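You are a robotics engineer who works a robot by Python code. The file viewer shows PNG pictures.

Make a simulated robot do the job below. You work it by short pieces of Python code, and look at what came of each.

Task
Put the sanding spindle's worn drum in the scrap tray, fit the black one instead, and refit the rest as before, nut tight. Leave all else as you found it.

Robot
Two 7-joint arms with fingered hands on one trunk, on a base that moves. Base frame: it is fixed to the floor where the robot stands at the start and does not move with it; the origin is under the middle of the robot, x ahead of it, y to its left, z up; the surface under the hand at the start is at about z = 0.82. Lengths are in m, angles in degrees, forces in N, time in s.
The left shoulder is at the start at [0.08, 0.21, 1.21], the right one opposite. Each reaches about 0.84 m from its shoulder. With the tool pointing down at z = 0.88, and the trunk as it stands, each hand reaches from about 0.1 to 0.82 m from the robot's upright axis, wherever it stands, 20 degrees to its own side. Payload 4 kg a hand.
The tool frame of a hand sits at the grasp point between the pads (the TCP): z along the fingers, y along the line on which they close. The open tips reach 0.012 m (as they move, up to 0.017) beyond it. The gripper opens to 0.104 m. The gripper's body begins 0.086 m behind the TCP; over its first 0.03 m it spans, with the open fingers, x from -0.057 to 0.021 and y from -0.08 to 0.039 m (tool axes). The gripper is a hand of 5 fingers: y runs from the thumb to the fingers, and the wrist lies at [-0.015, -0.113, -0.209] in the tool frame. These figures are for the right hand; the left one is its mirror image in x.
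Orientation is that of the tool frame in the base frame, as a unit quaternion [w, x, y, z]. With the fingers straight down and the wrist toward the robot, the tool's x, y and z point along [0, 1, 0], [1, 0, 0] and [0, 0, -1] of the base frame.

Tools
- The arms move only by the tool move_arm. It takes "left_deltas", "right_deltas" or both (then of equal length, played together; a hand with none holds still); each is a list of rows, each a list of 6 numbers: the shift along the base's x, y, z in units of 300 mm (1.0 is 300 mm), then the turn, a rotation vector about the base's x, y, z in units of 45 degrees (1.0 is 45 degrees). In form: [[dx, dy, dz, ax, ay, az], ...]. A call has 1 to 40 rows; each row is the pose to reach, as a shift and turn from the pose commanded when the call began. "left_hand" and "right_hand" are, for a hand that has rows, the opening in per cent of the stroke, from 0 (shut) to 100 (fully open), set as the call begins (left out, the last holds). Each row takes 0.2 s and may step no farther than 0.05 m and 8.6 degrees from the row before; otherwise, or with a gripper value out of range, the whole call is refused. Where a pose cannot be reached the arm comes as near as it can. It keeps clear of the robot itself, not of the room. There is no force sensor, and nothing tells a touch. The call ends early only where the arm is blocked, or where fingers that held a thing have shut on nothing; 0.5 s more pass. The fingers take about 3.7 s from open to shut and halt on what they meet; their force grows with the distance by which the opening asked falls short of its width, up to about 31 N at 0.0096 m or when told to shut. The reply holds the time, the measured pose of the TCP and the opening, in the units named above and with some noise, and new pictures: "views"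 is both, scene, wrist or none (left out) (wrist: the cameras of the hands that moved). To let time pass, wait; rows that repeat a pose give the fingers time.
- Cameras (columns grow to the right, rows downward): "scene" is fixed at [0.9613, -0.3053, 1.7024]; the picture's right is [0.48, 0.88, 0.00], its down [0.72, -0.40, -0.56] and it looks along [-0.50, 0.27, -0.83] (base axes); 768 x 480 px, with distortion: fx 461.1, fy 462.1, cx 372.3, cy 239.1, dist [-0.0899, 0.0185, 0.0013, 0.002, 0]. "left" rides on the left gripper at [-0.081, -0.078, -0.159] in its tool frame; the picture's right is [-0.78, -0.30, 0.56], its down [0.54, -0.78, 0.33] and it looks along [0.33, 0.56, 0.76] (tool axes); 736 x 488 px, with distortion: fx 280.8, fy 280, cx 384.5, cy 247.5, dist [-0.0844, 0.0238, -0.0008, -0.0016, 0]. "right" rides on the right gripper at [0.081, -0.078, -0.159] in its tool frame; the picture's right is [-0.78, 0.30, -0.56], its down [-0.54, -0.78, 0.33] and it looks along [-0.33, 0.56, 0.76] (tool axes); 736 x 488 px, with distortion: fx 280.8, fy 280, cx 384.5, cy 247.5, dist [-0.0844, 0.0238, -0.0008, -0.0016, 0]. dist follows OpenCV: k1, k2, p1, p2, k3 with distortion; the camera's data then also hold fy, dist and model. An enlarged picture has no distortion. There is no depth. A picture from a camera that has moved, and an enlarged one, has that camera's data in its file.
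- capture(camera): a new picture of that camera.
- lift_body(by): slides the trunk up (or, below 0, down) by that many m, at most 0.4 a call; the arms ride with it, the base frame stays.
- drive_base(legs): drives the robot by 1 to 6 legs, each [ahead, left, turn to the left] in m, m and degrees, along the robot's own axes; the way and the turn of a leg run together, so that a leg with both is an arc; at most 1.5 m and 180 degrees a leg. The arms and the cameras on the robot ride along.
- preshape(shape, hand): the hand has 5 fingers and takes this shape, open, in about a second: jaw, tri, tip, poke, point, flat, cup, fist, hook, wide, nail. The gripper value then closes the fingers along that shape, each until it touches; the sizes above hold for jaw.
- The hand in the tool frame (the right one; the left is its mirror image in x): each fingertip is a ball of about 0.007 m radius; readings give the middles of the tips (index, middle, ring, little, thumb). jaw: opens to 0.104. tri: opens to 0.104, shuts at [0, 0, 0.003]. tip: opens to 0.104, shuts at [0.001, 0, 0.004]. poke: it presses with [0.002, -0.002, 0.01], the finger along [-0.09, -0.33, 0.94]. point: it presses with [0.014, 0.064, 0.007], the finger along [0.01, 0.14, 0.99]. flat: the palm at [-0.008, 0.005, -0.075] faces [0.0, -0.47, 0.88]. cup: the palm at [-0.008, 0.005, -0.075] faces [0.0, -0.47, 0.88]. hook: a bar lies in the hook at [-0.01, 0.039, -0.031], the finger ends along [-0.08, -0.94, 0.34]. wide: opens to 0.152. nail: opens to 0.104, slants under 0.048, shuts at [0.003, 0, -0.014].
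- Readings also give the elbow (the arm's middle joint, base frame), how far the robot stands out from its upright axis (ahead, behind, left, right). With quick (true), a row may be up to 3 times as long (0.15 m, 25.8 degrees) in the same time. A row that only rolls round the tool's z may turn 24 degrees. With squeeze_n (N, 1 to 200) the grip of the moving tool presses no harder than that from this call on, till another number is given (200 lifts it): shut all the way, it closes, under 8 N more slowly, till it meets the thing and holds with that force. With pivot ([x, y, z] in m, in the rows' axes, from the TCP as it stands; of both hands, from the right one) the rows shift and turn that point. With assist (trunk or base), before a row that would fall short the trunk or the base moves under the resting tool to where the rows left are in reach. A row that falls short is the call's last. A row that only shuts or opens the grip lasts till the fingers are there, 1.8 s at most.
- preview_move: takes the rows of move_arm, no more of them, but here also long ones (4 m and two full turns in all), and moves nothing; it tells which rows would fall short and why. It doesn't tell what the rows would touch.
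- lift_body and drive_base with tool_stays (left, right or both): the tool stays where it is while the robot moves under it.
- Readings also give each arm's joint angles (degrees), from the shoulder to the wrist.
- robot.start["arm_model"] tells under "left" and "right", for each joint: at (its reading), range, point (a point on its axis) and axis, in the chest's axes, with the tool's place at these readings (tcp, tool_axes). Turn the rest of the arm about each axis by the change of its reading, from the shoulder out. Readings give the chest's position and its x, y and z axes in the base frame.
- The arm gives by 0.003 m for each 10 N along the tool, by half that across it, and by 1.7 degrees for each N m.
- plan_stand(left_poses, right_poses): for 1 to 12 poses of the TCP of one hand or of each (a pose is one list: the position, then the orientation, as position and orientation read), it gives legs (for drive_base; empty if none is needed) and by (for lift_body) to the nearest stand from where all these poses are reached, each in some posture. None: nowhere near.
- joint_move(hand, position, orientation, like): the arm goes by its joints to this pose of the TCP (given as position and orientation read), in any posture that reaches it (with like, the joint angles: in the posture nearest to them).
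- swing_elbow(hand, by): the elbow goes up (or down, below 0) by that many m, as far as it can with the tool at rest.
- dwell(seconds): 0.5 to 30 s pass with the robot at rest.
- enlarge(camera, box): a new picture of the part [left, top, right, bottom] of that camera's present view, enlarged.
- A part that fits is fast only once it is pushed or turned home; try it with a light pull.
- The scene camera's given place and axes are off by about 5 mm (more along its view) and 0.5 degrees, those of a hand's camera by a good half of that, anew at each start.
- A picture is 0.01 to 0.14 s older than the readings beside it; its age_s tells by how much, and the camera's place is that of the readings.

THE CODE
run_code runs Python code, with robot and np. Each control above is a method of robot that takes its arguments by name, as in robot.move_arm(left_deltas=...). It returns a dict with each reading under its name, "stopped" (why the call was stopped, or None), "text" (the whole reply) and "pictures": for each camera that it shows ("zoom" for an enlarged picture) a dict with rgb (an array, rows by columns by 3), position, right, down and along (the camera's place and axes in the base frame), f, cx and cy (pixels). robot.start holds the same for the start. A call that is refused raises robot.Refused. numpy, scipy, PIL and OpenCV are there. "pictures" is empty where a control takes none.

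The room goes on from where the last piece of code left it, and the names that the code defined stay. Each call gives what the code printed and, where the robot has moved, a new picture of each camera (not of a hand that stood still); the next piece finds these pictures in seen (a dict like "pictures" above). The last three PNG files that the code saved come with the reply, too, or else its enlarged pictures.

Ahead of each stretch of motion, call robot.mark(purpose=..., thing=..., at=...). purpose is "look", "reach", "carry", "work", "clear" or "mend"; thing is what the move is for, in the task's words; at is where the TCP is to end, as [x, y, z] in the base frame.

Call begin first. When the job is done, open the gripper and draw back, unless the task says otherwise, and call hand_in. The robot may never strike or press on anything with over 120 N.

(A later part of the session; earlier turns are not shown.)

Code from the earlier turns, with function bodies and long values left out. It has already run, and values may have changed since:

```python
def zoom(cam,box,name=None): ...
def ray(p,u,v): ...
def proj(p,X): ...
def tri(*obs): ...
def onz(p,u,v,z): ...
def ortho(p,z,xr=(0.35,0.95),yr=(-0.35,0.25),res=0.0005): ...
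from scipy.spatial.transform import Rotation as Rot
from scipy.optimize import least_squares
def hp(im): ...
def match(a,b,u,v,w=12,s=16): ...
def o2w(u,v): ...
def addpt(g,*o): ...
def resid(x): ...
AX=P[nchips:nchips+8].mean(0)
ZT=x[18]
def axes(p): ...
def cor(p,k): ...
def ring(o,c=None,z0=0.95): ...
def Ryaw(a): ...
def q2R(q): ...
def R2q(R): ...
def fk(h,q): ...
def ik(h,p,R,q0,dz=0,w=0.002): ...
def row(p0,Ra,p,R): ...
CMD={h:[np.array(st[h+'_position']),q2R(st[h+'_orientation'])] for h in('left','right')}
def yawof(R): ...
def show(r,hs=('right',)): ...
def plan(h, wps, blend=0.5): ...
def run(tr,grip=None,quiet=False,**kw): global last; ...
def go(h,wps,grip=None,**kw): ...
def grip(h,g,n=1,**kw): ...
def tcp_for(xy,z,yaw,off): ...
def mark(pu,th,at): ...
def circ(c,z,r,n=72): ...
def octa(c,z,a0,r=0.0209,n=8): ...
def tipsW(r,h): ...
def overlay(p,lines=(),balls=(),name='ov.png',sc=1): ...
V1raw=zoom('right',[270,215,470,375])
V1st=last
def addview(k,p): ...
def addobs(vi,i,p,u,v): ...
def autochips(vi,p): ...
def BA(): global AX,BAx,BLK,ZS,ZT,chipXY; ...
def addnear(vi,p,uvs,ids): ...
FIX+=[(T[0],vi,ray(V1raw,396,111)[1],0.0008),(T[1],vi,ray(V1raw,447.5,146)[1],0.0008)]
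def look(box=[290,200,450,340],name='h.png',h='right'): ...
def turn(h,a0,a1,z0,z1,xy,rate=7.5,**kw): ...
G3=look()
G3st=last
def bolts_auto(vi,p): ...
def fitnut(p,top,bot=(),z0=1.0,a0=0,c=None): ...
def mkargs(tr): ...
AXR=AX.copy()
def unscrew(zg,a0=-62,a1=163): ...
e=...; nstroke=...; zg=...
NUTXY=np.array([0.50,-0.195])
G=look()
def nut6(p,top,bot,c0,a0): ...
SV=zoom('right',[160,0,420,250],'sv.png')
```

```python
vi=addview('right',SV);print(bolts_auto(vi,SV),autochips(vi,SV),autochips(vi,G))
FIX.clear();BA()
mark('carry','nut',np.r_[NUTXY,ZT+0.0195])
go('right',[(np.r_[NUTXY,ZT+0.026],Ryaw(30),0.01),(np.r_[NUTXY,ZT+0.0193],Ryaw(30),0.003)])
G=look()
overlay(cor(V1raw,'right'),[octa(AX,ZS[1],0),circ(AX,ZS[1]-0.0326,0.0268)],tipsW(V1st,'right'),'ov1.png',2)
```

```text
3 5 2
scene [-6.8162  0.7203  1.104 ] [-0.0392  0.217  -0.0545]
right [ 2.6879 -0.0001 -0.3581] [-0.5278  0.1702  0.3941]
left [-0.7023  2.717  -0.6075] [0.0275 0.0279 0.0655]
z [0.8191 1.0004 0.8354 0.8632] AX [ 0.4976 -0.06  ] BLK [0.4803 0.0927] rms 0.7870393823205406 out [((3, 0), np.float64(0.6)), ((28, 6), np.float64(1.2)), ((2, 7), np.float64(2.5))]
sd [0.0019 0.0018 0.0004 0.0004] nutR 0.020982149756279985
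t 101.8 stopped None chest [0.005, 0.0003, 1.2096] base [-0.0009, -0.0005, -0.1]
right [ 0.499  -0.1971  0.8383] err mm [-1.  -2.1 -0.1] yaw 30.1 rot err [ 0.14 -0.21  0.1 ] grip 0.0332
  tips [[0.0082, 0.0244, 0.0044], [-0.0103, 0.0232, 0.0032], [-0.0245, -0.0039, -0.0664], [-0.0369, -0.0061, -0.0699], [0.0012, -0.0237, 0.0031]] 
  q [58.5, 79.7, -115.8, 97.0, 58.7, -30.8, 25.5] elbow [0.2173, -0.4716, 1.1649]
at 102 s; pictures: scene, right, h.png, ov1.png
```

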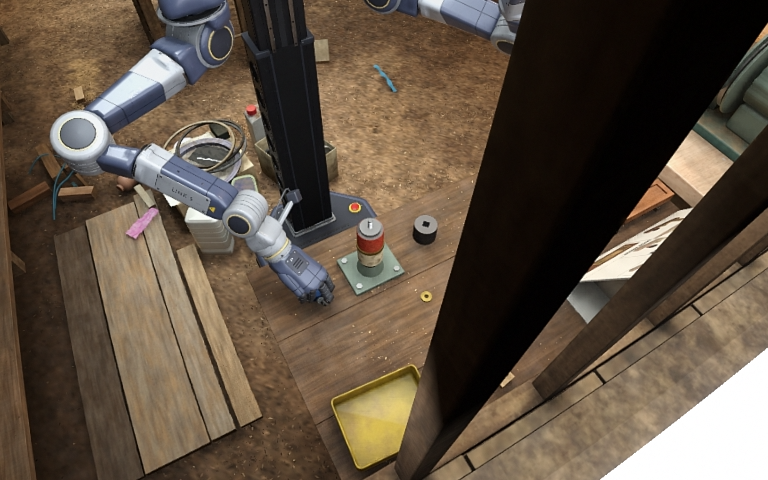

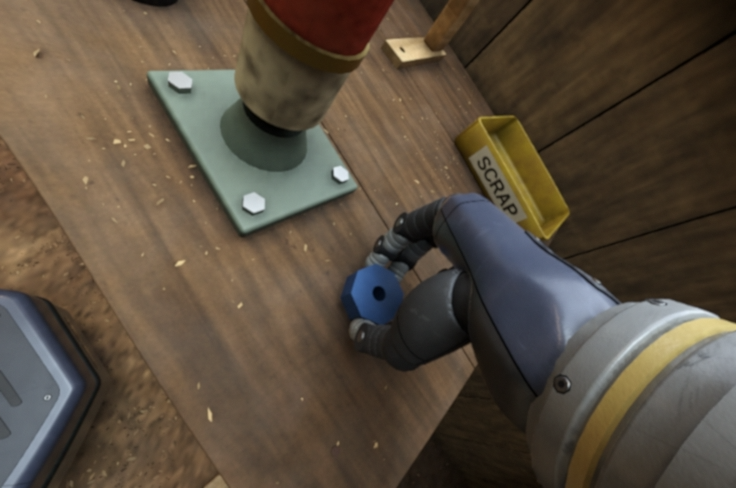

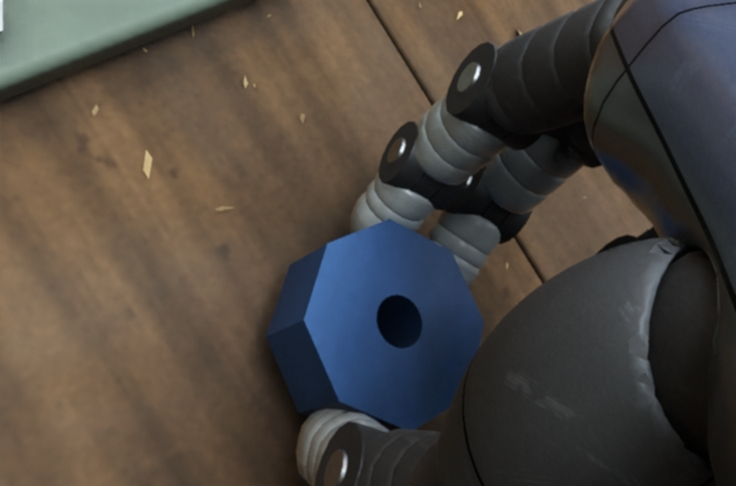

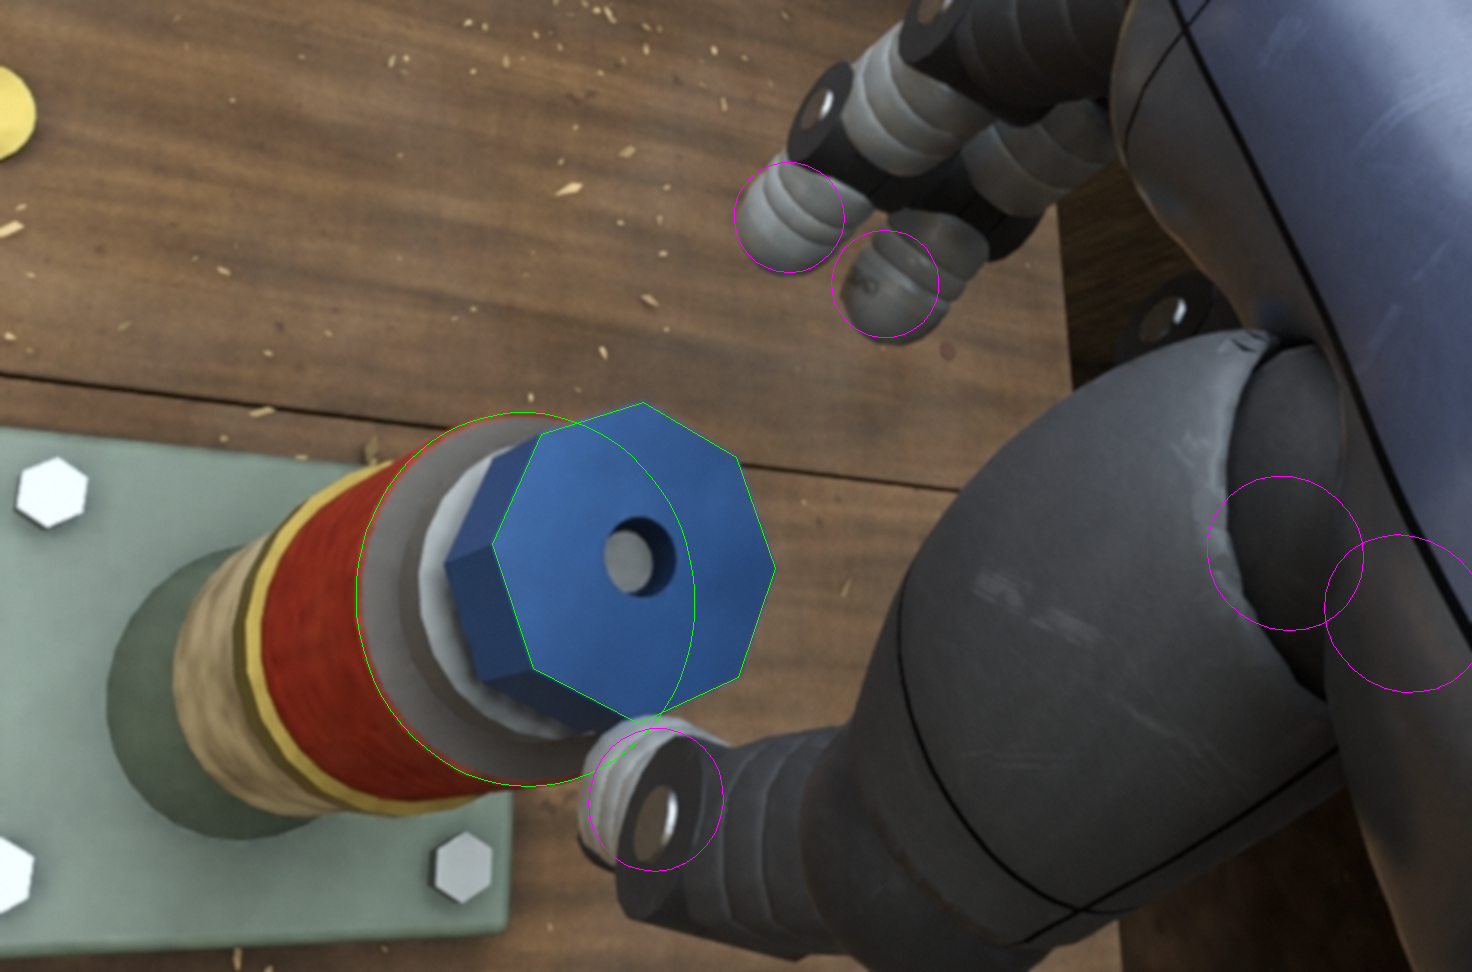

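```python
PARK_R=np.array([0.50,-0.25,0.96])
mark('clear','nut',PARK_R)
grip('right',0.056,quiet=True)
Gn=look(name='gn.png');Gnst=last
YL=-60;OFFL=np.array([0.002,0.0])
pl=tcp_for(AX,0.938,YL,OFFL)
mark('reach','spacer with red drum and washer',tcp_for(AX,0.923,YL,OFFL))
trR=plan('right',[(np.r_[NUTXY,0.885],Ryaw(30),0.02),(PARK_R,Ryaw(30),0.03)])
trL=plan('left',[(pl+[0,0.01,0.13],Ryaw(YL),0.04),(pl+[0,0,0.085],Ryaw(YL),0.025),(pl,Ryaw(YL),0.018)])
run({'right':trR,'left':trL},{'right':0.074,'left':0.078})
L3=zoom('left',[290,200,500,380],'l3.png');L3st=last
Sg=zoom('scene',[320,195,430,290],'sg.png')
```

```text
t 107.8 stopped None chest [0.0027, -0.001, 1.2101] base [-0.0009, -0.0005, -0.1]
right [ 0.5004 -0.2518  0.96  ] err mm [ 0.4 -1.8  0. ] yaw 30.1 rot err [ 0.08 -0.31  0.1 ] grip 0.0721
  tips [[0.0089, 0.0434, 0.0045], [-0.0094, 0.044, 0.0032], [-0.0244, -0.0071, -0.0565], [-0.0357, -0.0084, -0.0617], [-0.0006, -0.045, 0.0028]] 
  q [68.3, 96.8, -104.1, 102.4, 90.9, -37.6, 4.3] elbow [0.1725, -0.4924, 1.2478]
left [ 0.4936 -0.0608  0.9396] err mm [-2.3  0.2  1.6] yaw -60.2 rot err [ 0.11  0.03 -0.2 ] grip 0.08
  tips [[-0.0062, 0.0453, 0.0047], [0.0115, 0.0451, 0.0045], [0.0272, 0.0456, -0.001], [0.0415, 0.0487, -0.0136], [-0.0004, -0.0469, 0.0026]] 
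  q [15.5, 57.8, -66.0, 87.3, 55.2, -71.6, -1.4] elbow [0.3132, 0.2951, 1.0412]
at 108 s; pictures: scene, right, left, gn.png, l3.png, sg.png
```

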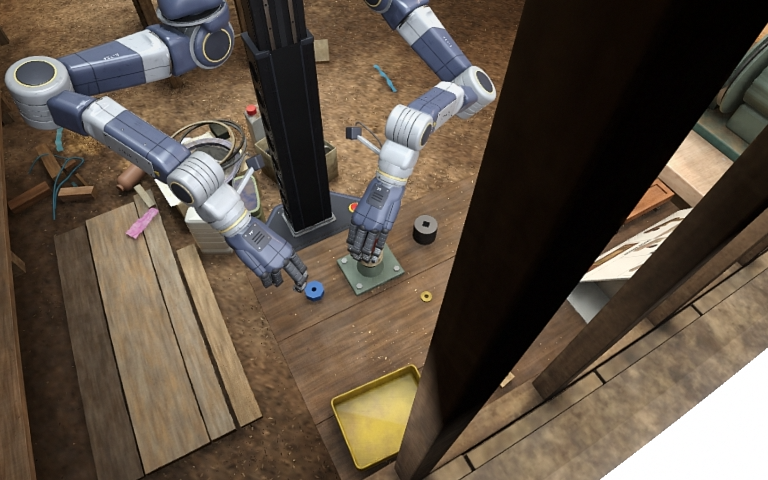

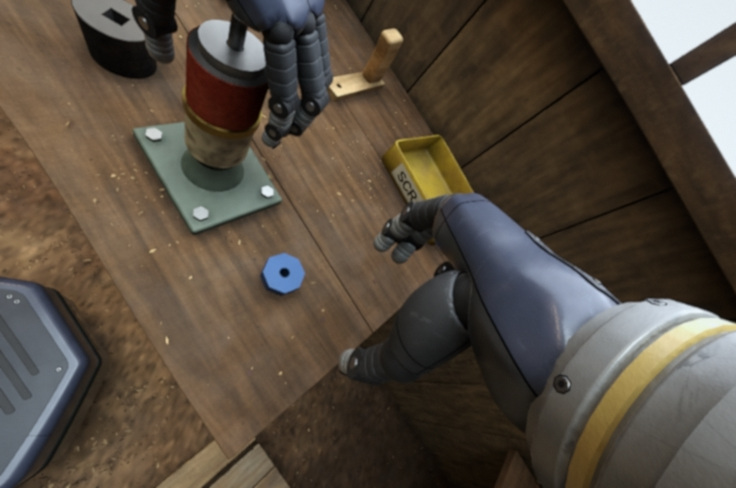

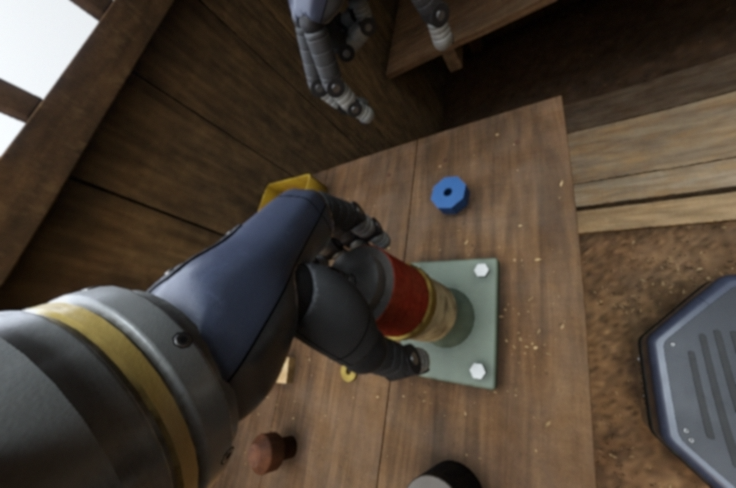

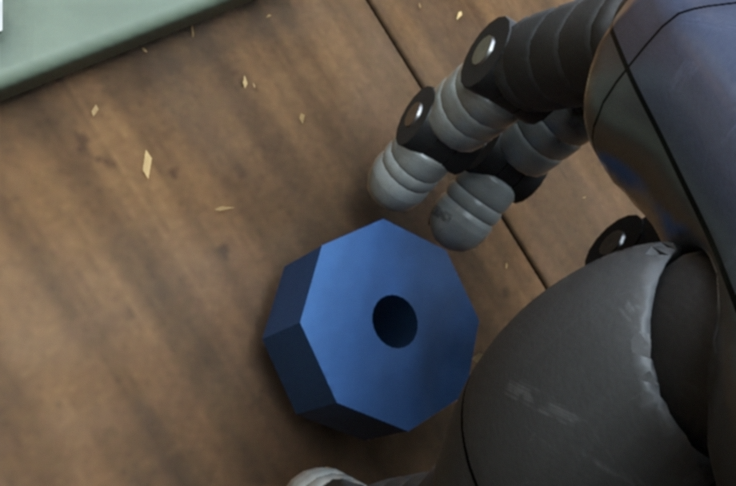

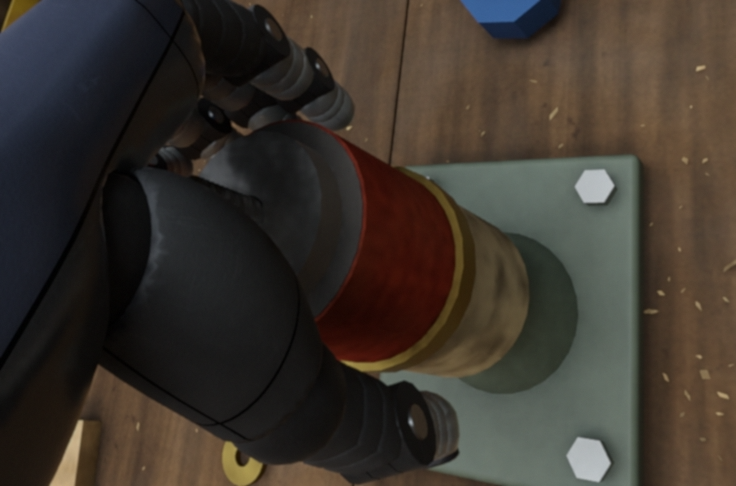

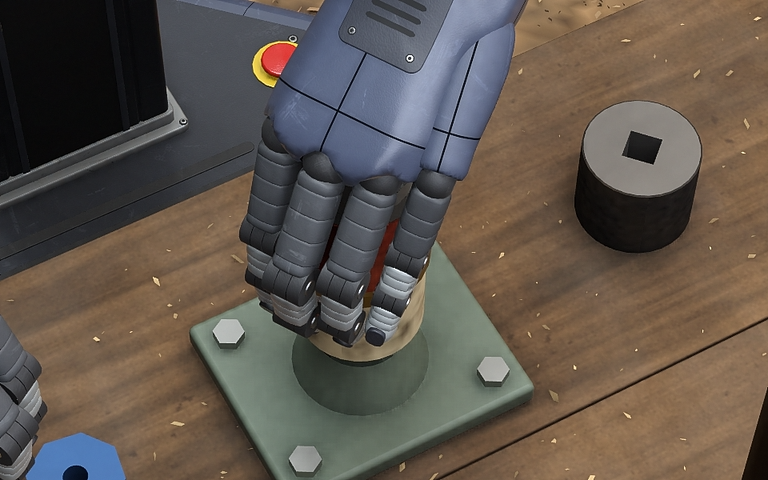

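```python
RV=zoom('right',[110,0,350,165]);RVb=zoom('right',[120,110,340,310]);LVb=zoom('left',[400,165,580,400])
vi=addview('left',L3);print(bolts_auto(vi,L3),autochips(vi,L3),autochips(vi,LVb));viL=vi
vi=addview('right',RV);print(bolts_auto(vi,RVb),autochips(vi,RVb));viR=vi
BA()
def stackl(c=None,dz=0):
    c=AX if c is None else c;z=ZS[1]+dz
    return [circ(c,z-0.0244,0.021),circ(c,z-0.0326,0.027),circ(c,z-0.077,0.029),circ(c,z-0.0853,0.029)]
overlay(cor(RV,'right'),stackl(),tipsW(last,'left'),'ov1.png',2)
overlay(cor(L3,'left'),stackl(),tipsW(last,'left'),'ov2.png',2)
LV=zoom('left',[270,0,480,135]);overlay(cor(LV,'left'),[],tipsW(last,'right'),'ov3.png',1)
```

```text
1 1 1
3 9
scene [-6.1515  0.9784  0.3731] [-0.0363  0.1836 -0.1027]
right [ 2.5652 -0.0296 -0.2225] [-0.5125  0.1231  0.3443]
left [-0.8997  2.9369 -0.8824] [ 0.0213 -0.0181  0.0161]
z [0.8188 1.0002 0.835  0.8629] AX [ 0.4978 -0.0599] BLK [0.4803 0.0929] rms 0.6008439040302609 out [((3, 0), np.float64(0.6)), ((28, 6), np.float64(1.2))]
sd [0.0018 0.0018 0.0003 0.0003] nutR 0.02100059268463105
at 108 s; pictures: ov1.png, ov2.png, ov3.png
```

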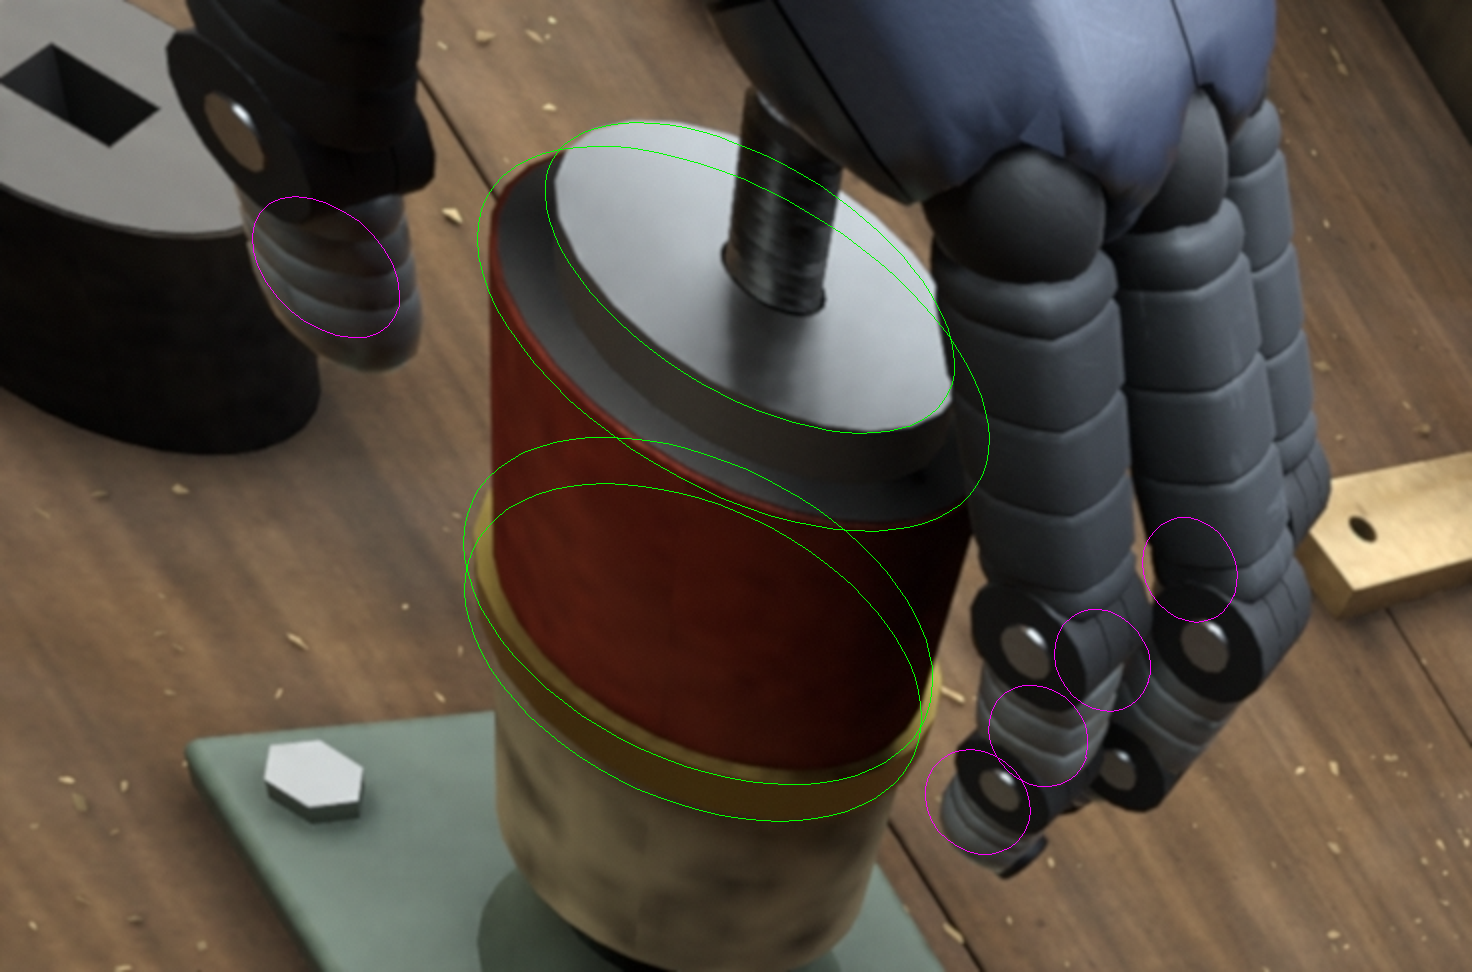

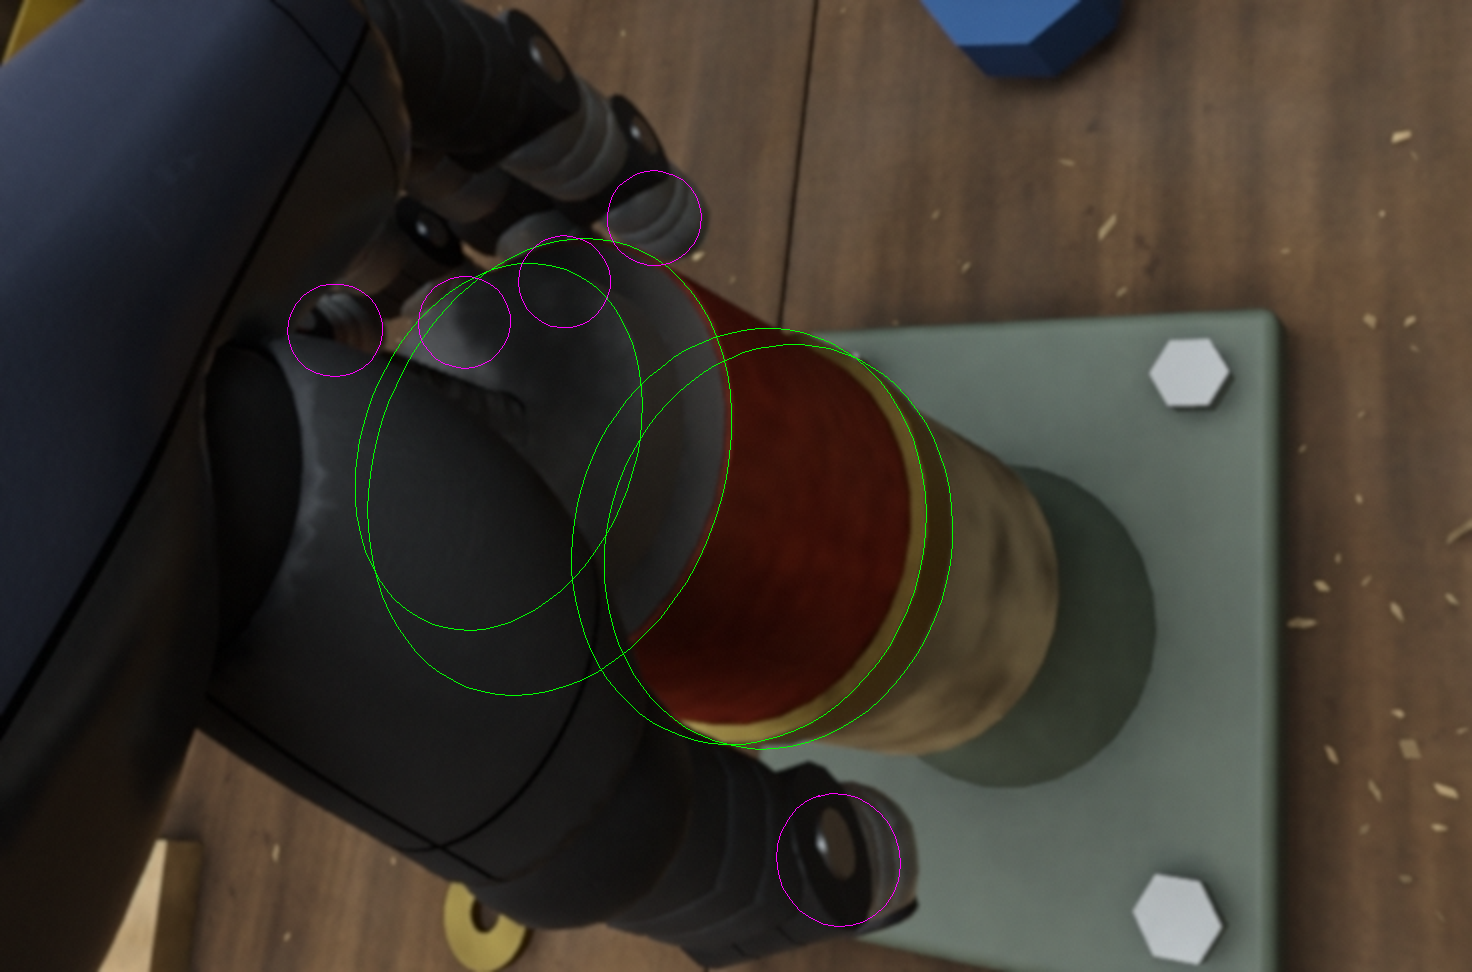

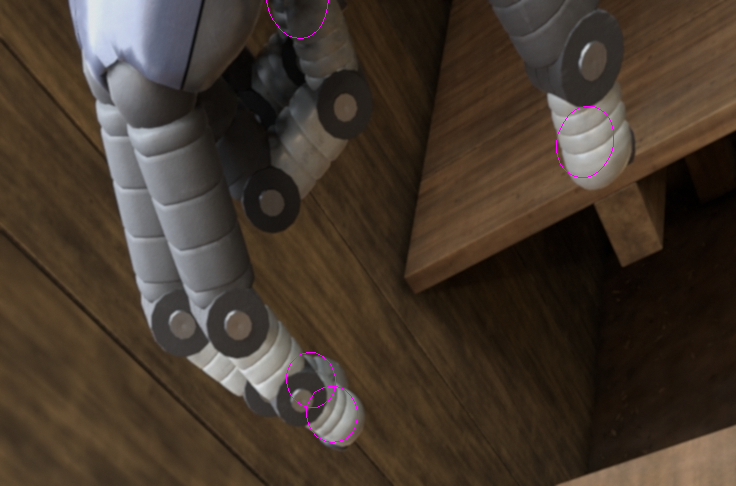

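```python
PL=tcp_for(AX,0.9228,YL,OFFL);print(PL)
go('left',[(PL+[0.0018,0,-0.001],Ryaw(YL),0.006)],grip=0.066)
def lviews(dz=0,c=None,boxr=[110,0,350,165]):
    global RV,L3
    RV=zoom('right',boxr);L3=zoom('left',[290,200,500,380])
    overlay(cor(RV,'right'),stackl(c,dz)[2:],tipsW(last,'left'),'ov1.png',2)
    overlay(cor(L3,'left'),stackl(c,dz)[2:],tipsW(last,'left'),'ov2.png',2)
lviews();print(tipsW(last,'left'))
```

```text
[ 0.496  -0.0609  0.9228]
t 109.3 stopped None chest [0.0027, -0.0011, 1.2101] base [-0.0009, -0.0005, -0.1]
left [ 0.4961 -0.0599  0.9219] err mm [-1.7  1.   0.1] yaw -60.2 rot err [ 0.11  0.03 -0.2 ] grip 0.0676
  tips [[-0.0061, 0.0406, 0.0046], [0.0104, 0.0399, 0.0035], [0.0272, 0.0407, 0.0002], [0.0423, 0.0414, -0.0125], [-0.0005, -0.0399, 0.0028]] 
  q [15.5, 56.1, -66.7, 85.9, 54.2, -69.8, -2.7] elbow [0.3092, 0.2926, 1.0364]
[[ 0.511  -0.0982  0.9172]
 [ 0.525  -0.0894  0.9183]
 [ 0.5399 -0.0817  0.9216]
 [ 0.5534 -0.0748  0.9343]
 [ 0.4758 -0.0255  0.9192]]
at 109 s; pictures: scene, left, ov1.png, ov2.png
```

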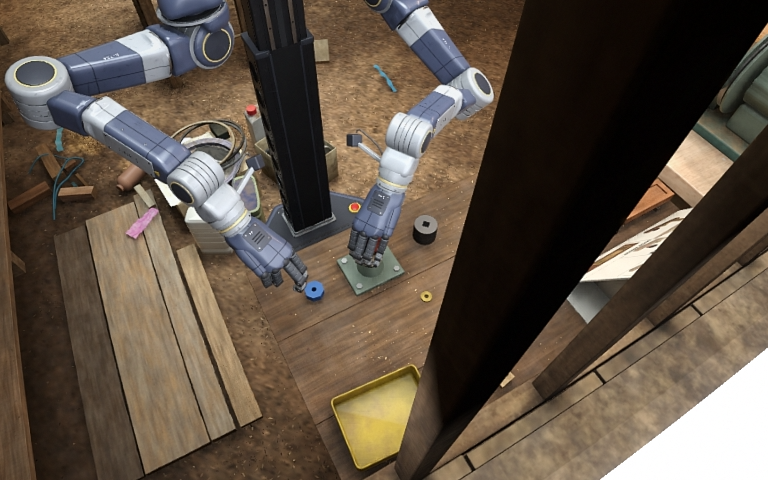

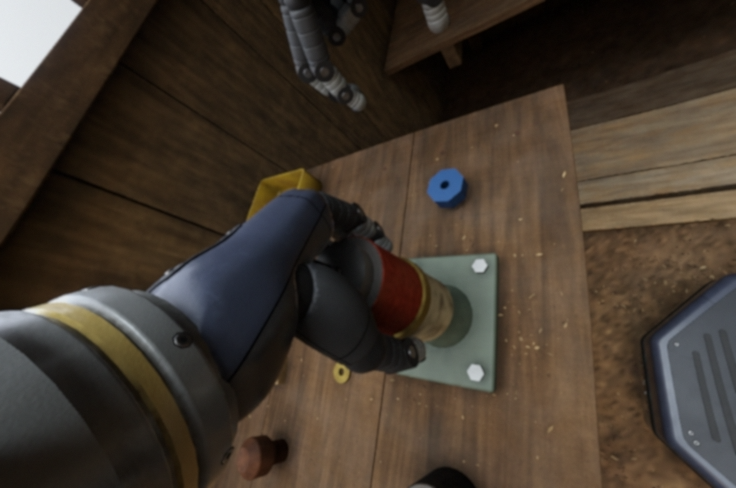

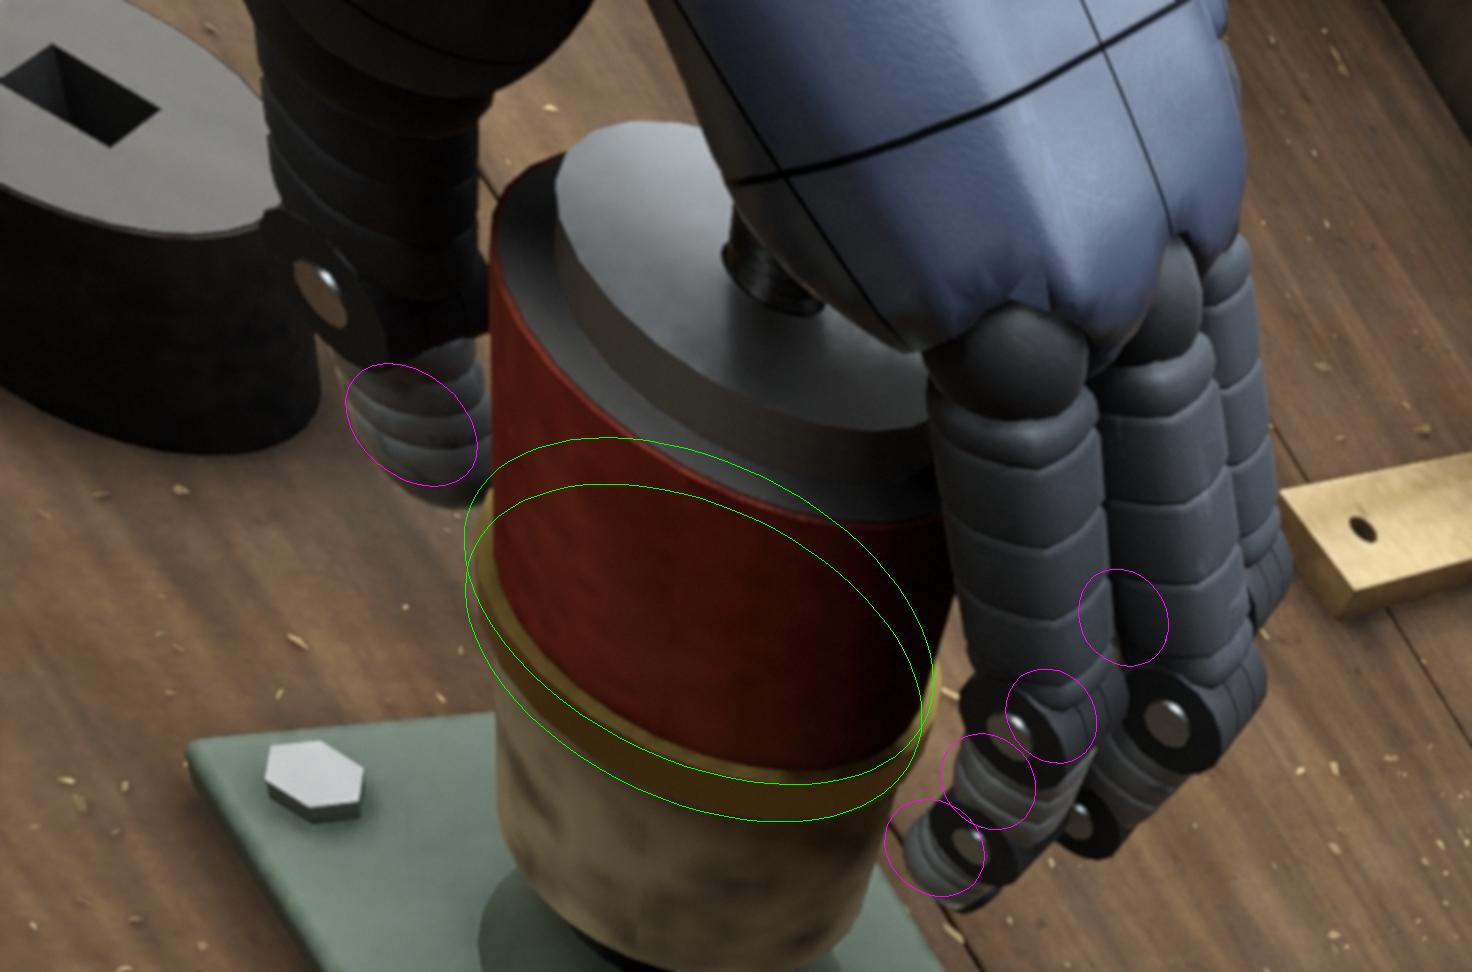

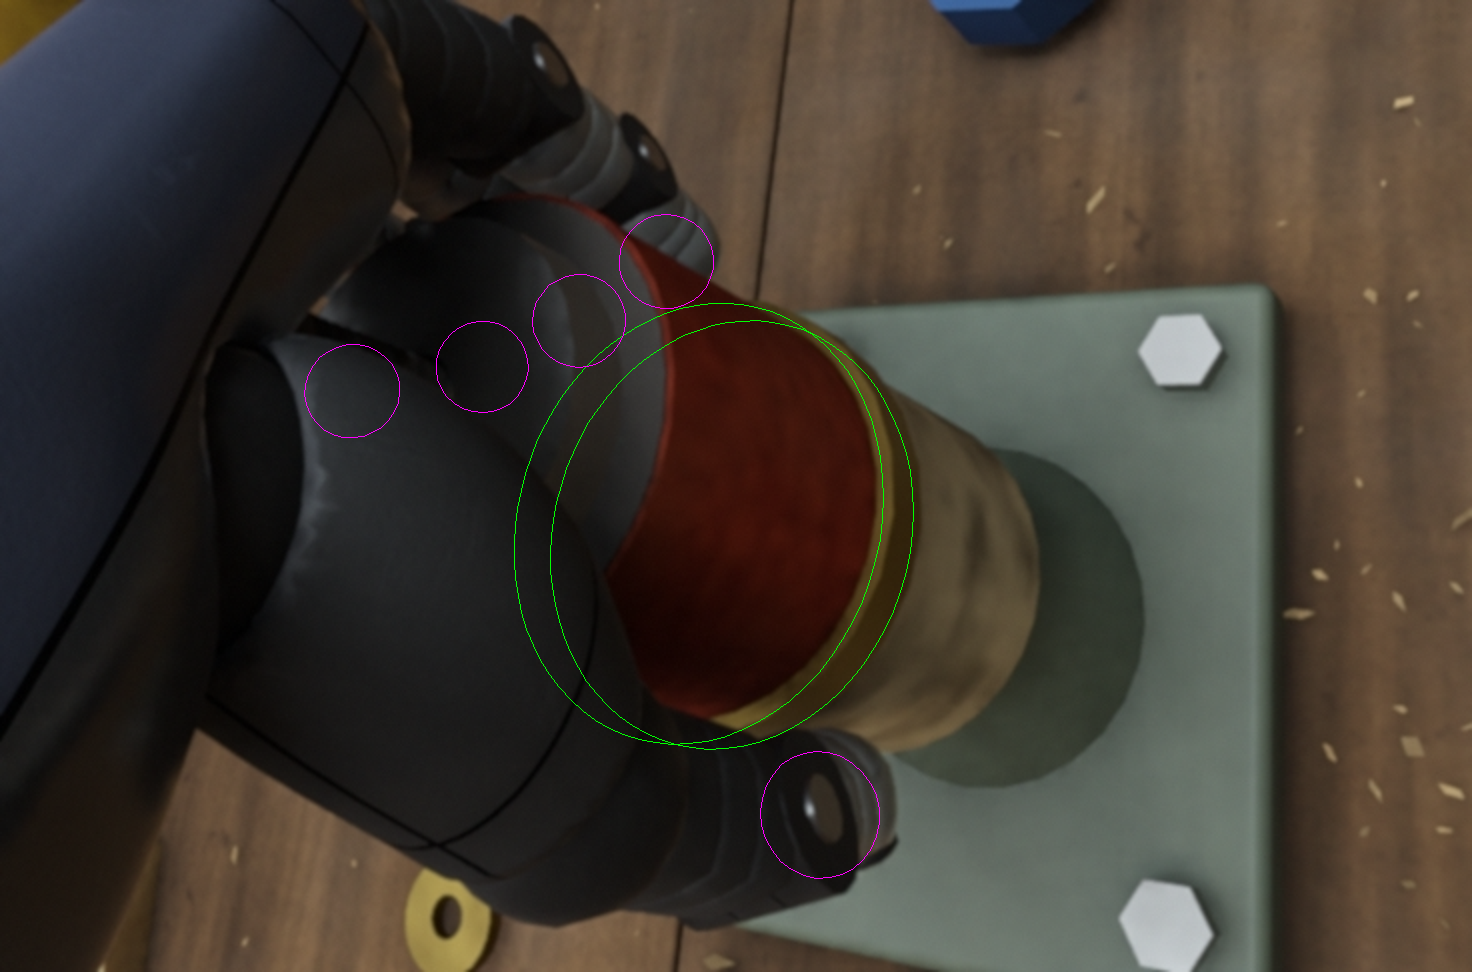

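```python
grip('left',0.051)
lviews();T=tipsW(last,'left');print(T,np.linalg.norm(T[:,:2]-AX,axis=1))
```

```text
t 110.6 stopped None chest [0.0027, -0.0009, 1.2101] base [-0.0009, -0.0005, -0.1]
left [ 0.496  -0.0597  0.9218] err mm [-1.8  1.2  0. ] yaw -60.2 rot err [ 0.11  0.03 -0.2 ] grip 0.0499
  tips [[-0.0063, 0.0313, 0.0043], [0.0109, 0.0328, 0.0036], [0.0265, 0.0272, -0.0001], [0.0417, 0.029, -0.0123], [0.0005, -0.0345, 0.0027]] 
  q [15.5, 56.1, -66.7, 85.9, 54.2, -69.8, -2.7] elbow [0.3092, 0.2926, 1.0364]
[[ 0.5061 -0.09    0.9174]
 [ 0.5218 -0.0827  0.9181]
 [ 0.5325 -0.0701  0.9219]
 [ 0.5466 -0.0642  0.9341]
 [ 0.4793 -0.0295  0.9192]] [0.0312 0.0331 0.0362 0.049  0.0356]
at 111 s; pictures: scene, left, ov1.png, ov2.png
```

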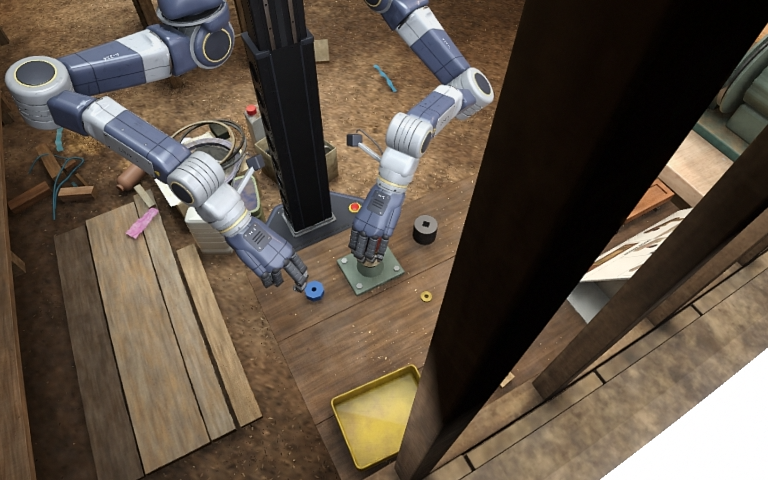

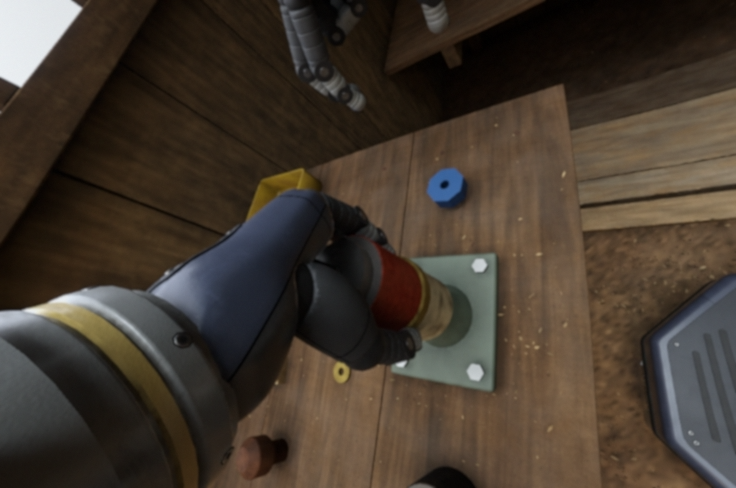

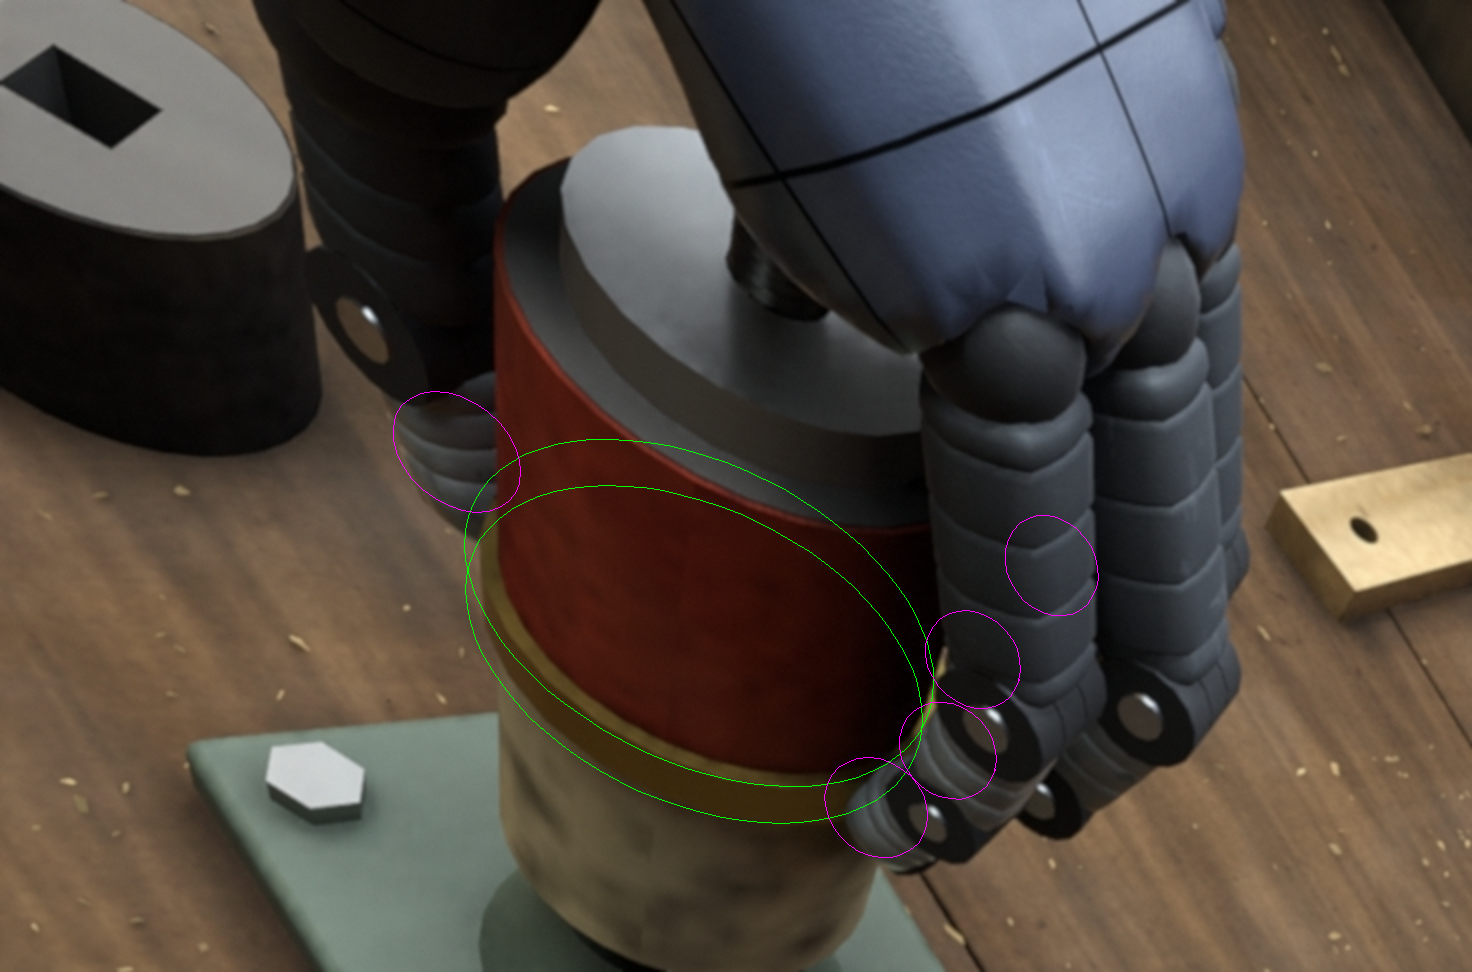

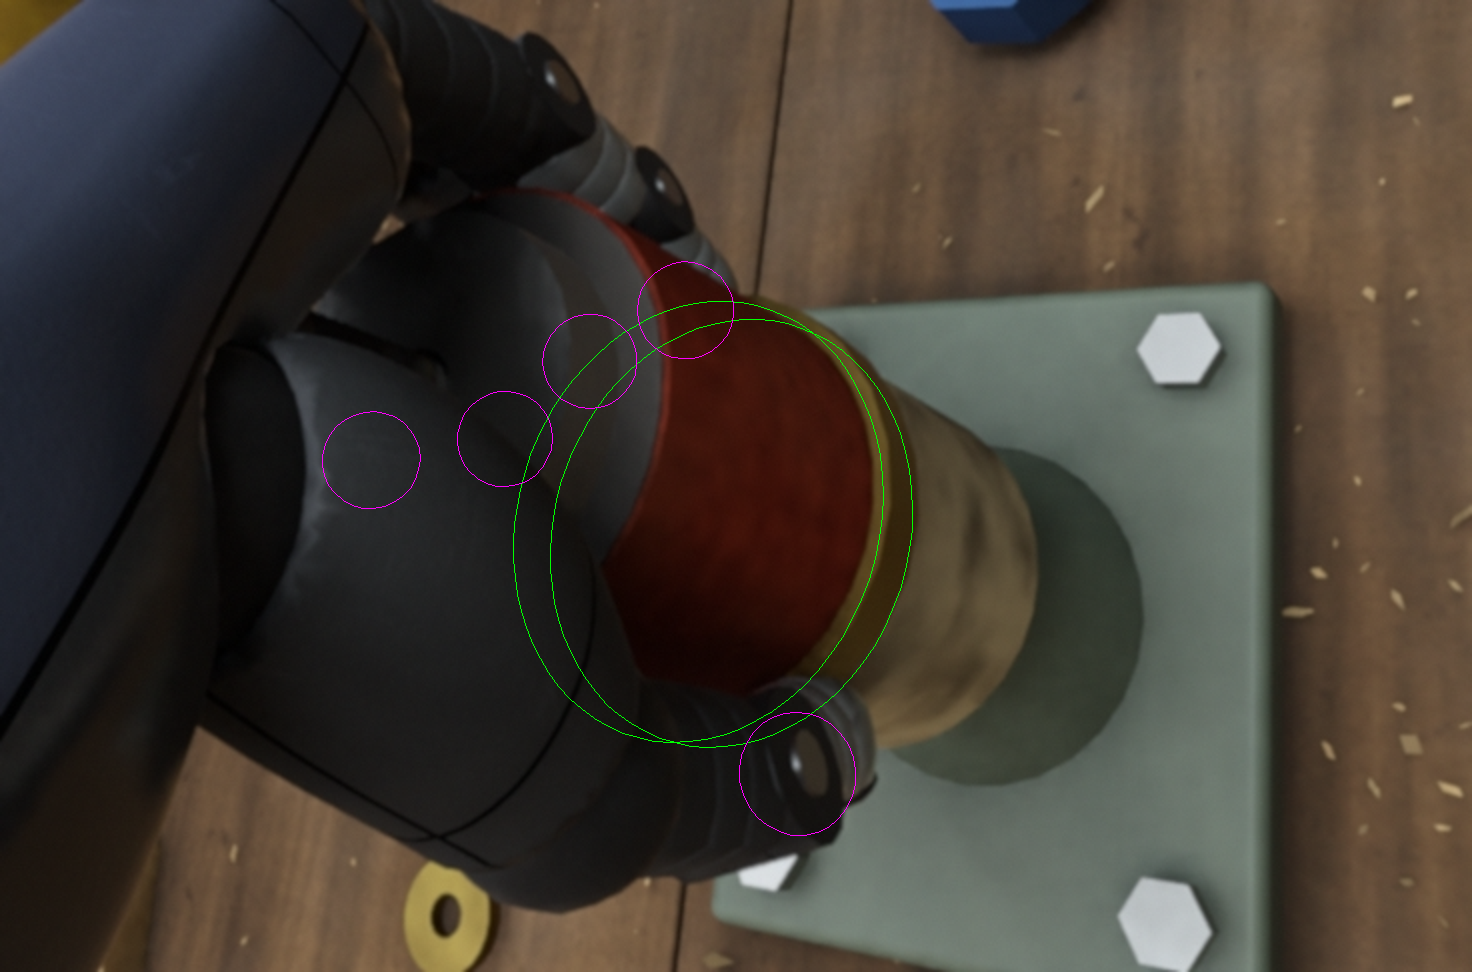

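```python
L_grasp=L3;L_graspst=last;RV_grasp=RV
PLc=CMD['left'][0].copy()
PARK_L=np.array([0.48,0.29,1.04])
mark('carry','spacer with red drum and washer',PARK_L)
go('left',[(PLc+[0,0,0.006],Ryaw(YL),0.003),(PLc+[0,0,0.016],Ryaw(YL),0.005)])
lviews(dz=last['left_position'][2]-0.9218)
```

```text
t 112.3 stopped None chest [0.0029, -0.0011, 1.2101] base [-0.0009, -0.0005, -0.1]
left [ 0.4963 -0.0606  0.9374] err mm [-1.5  0.3 -0.4] yaw -60.2 rot err [ 0.22  0.06 -0.2 ] grip 0.0497
  tips [[-0.0062, 0.033, 0.0032], [0.0102, 0.0316, 0.0032], [0.0269, 0.0259, 0.0003], [0.0417, 0.029, -0.0123], [0.0005, -0.0345, 0.0027]] 
  q [15.1, 57.7, -65.4, 86.7, 55.2, -71.7, -1.9] elbow [0.316, 0.2906, 1.0405]
at 112 s; pictures: scene, left, ov1.png, ov2.png
```

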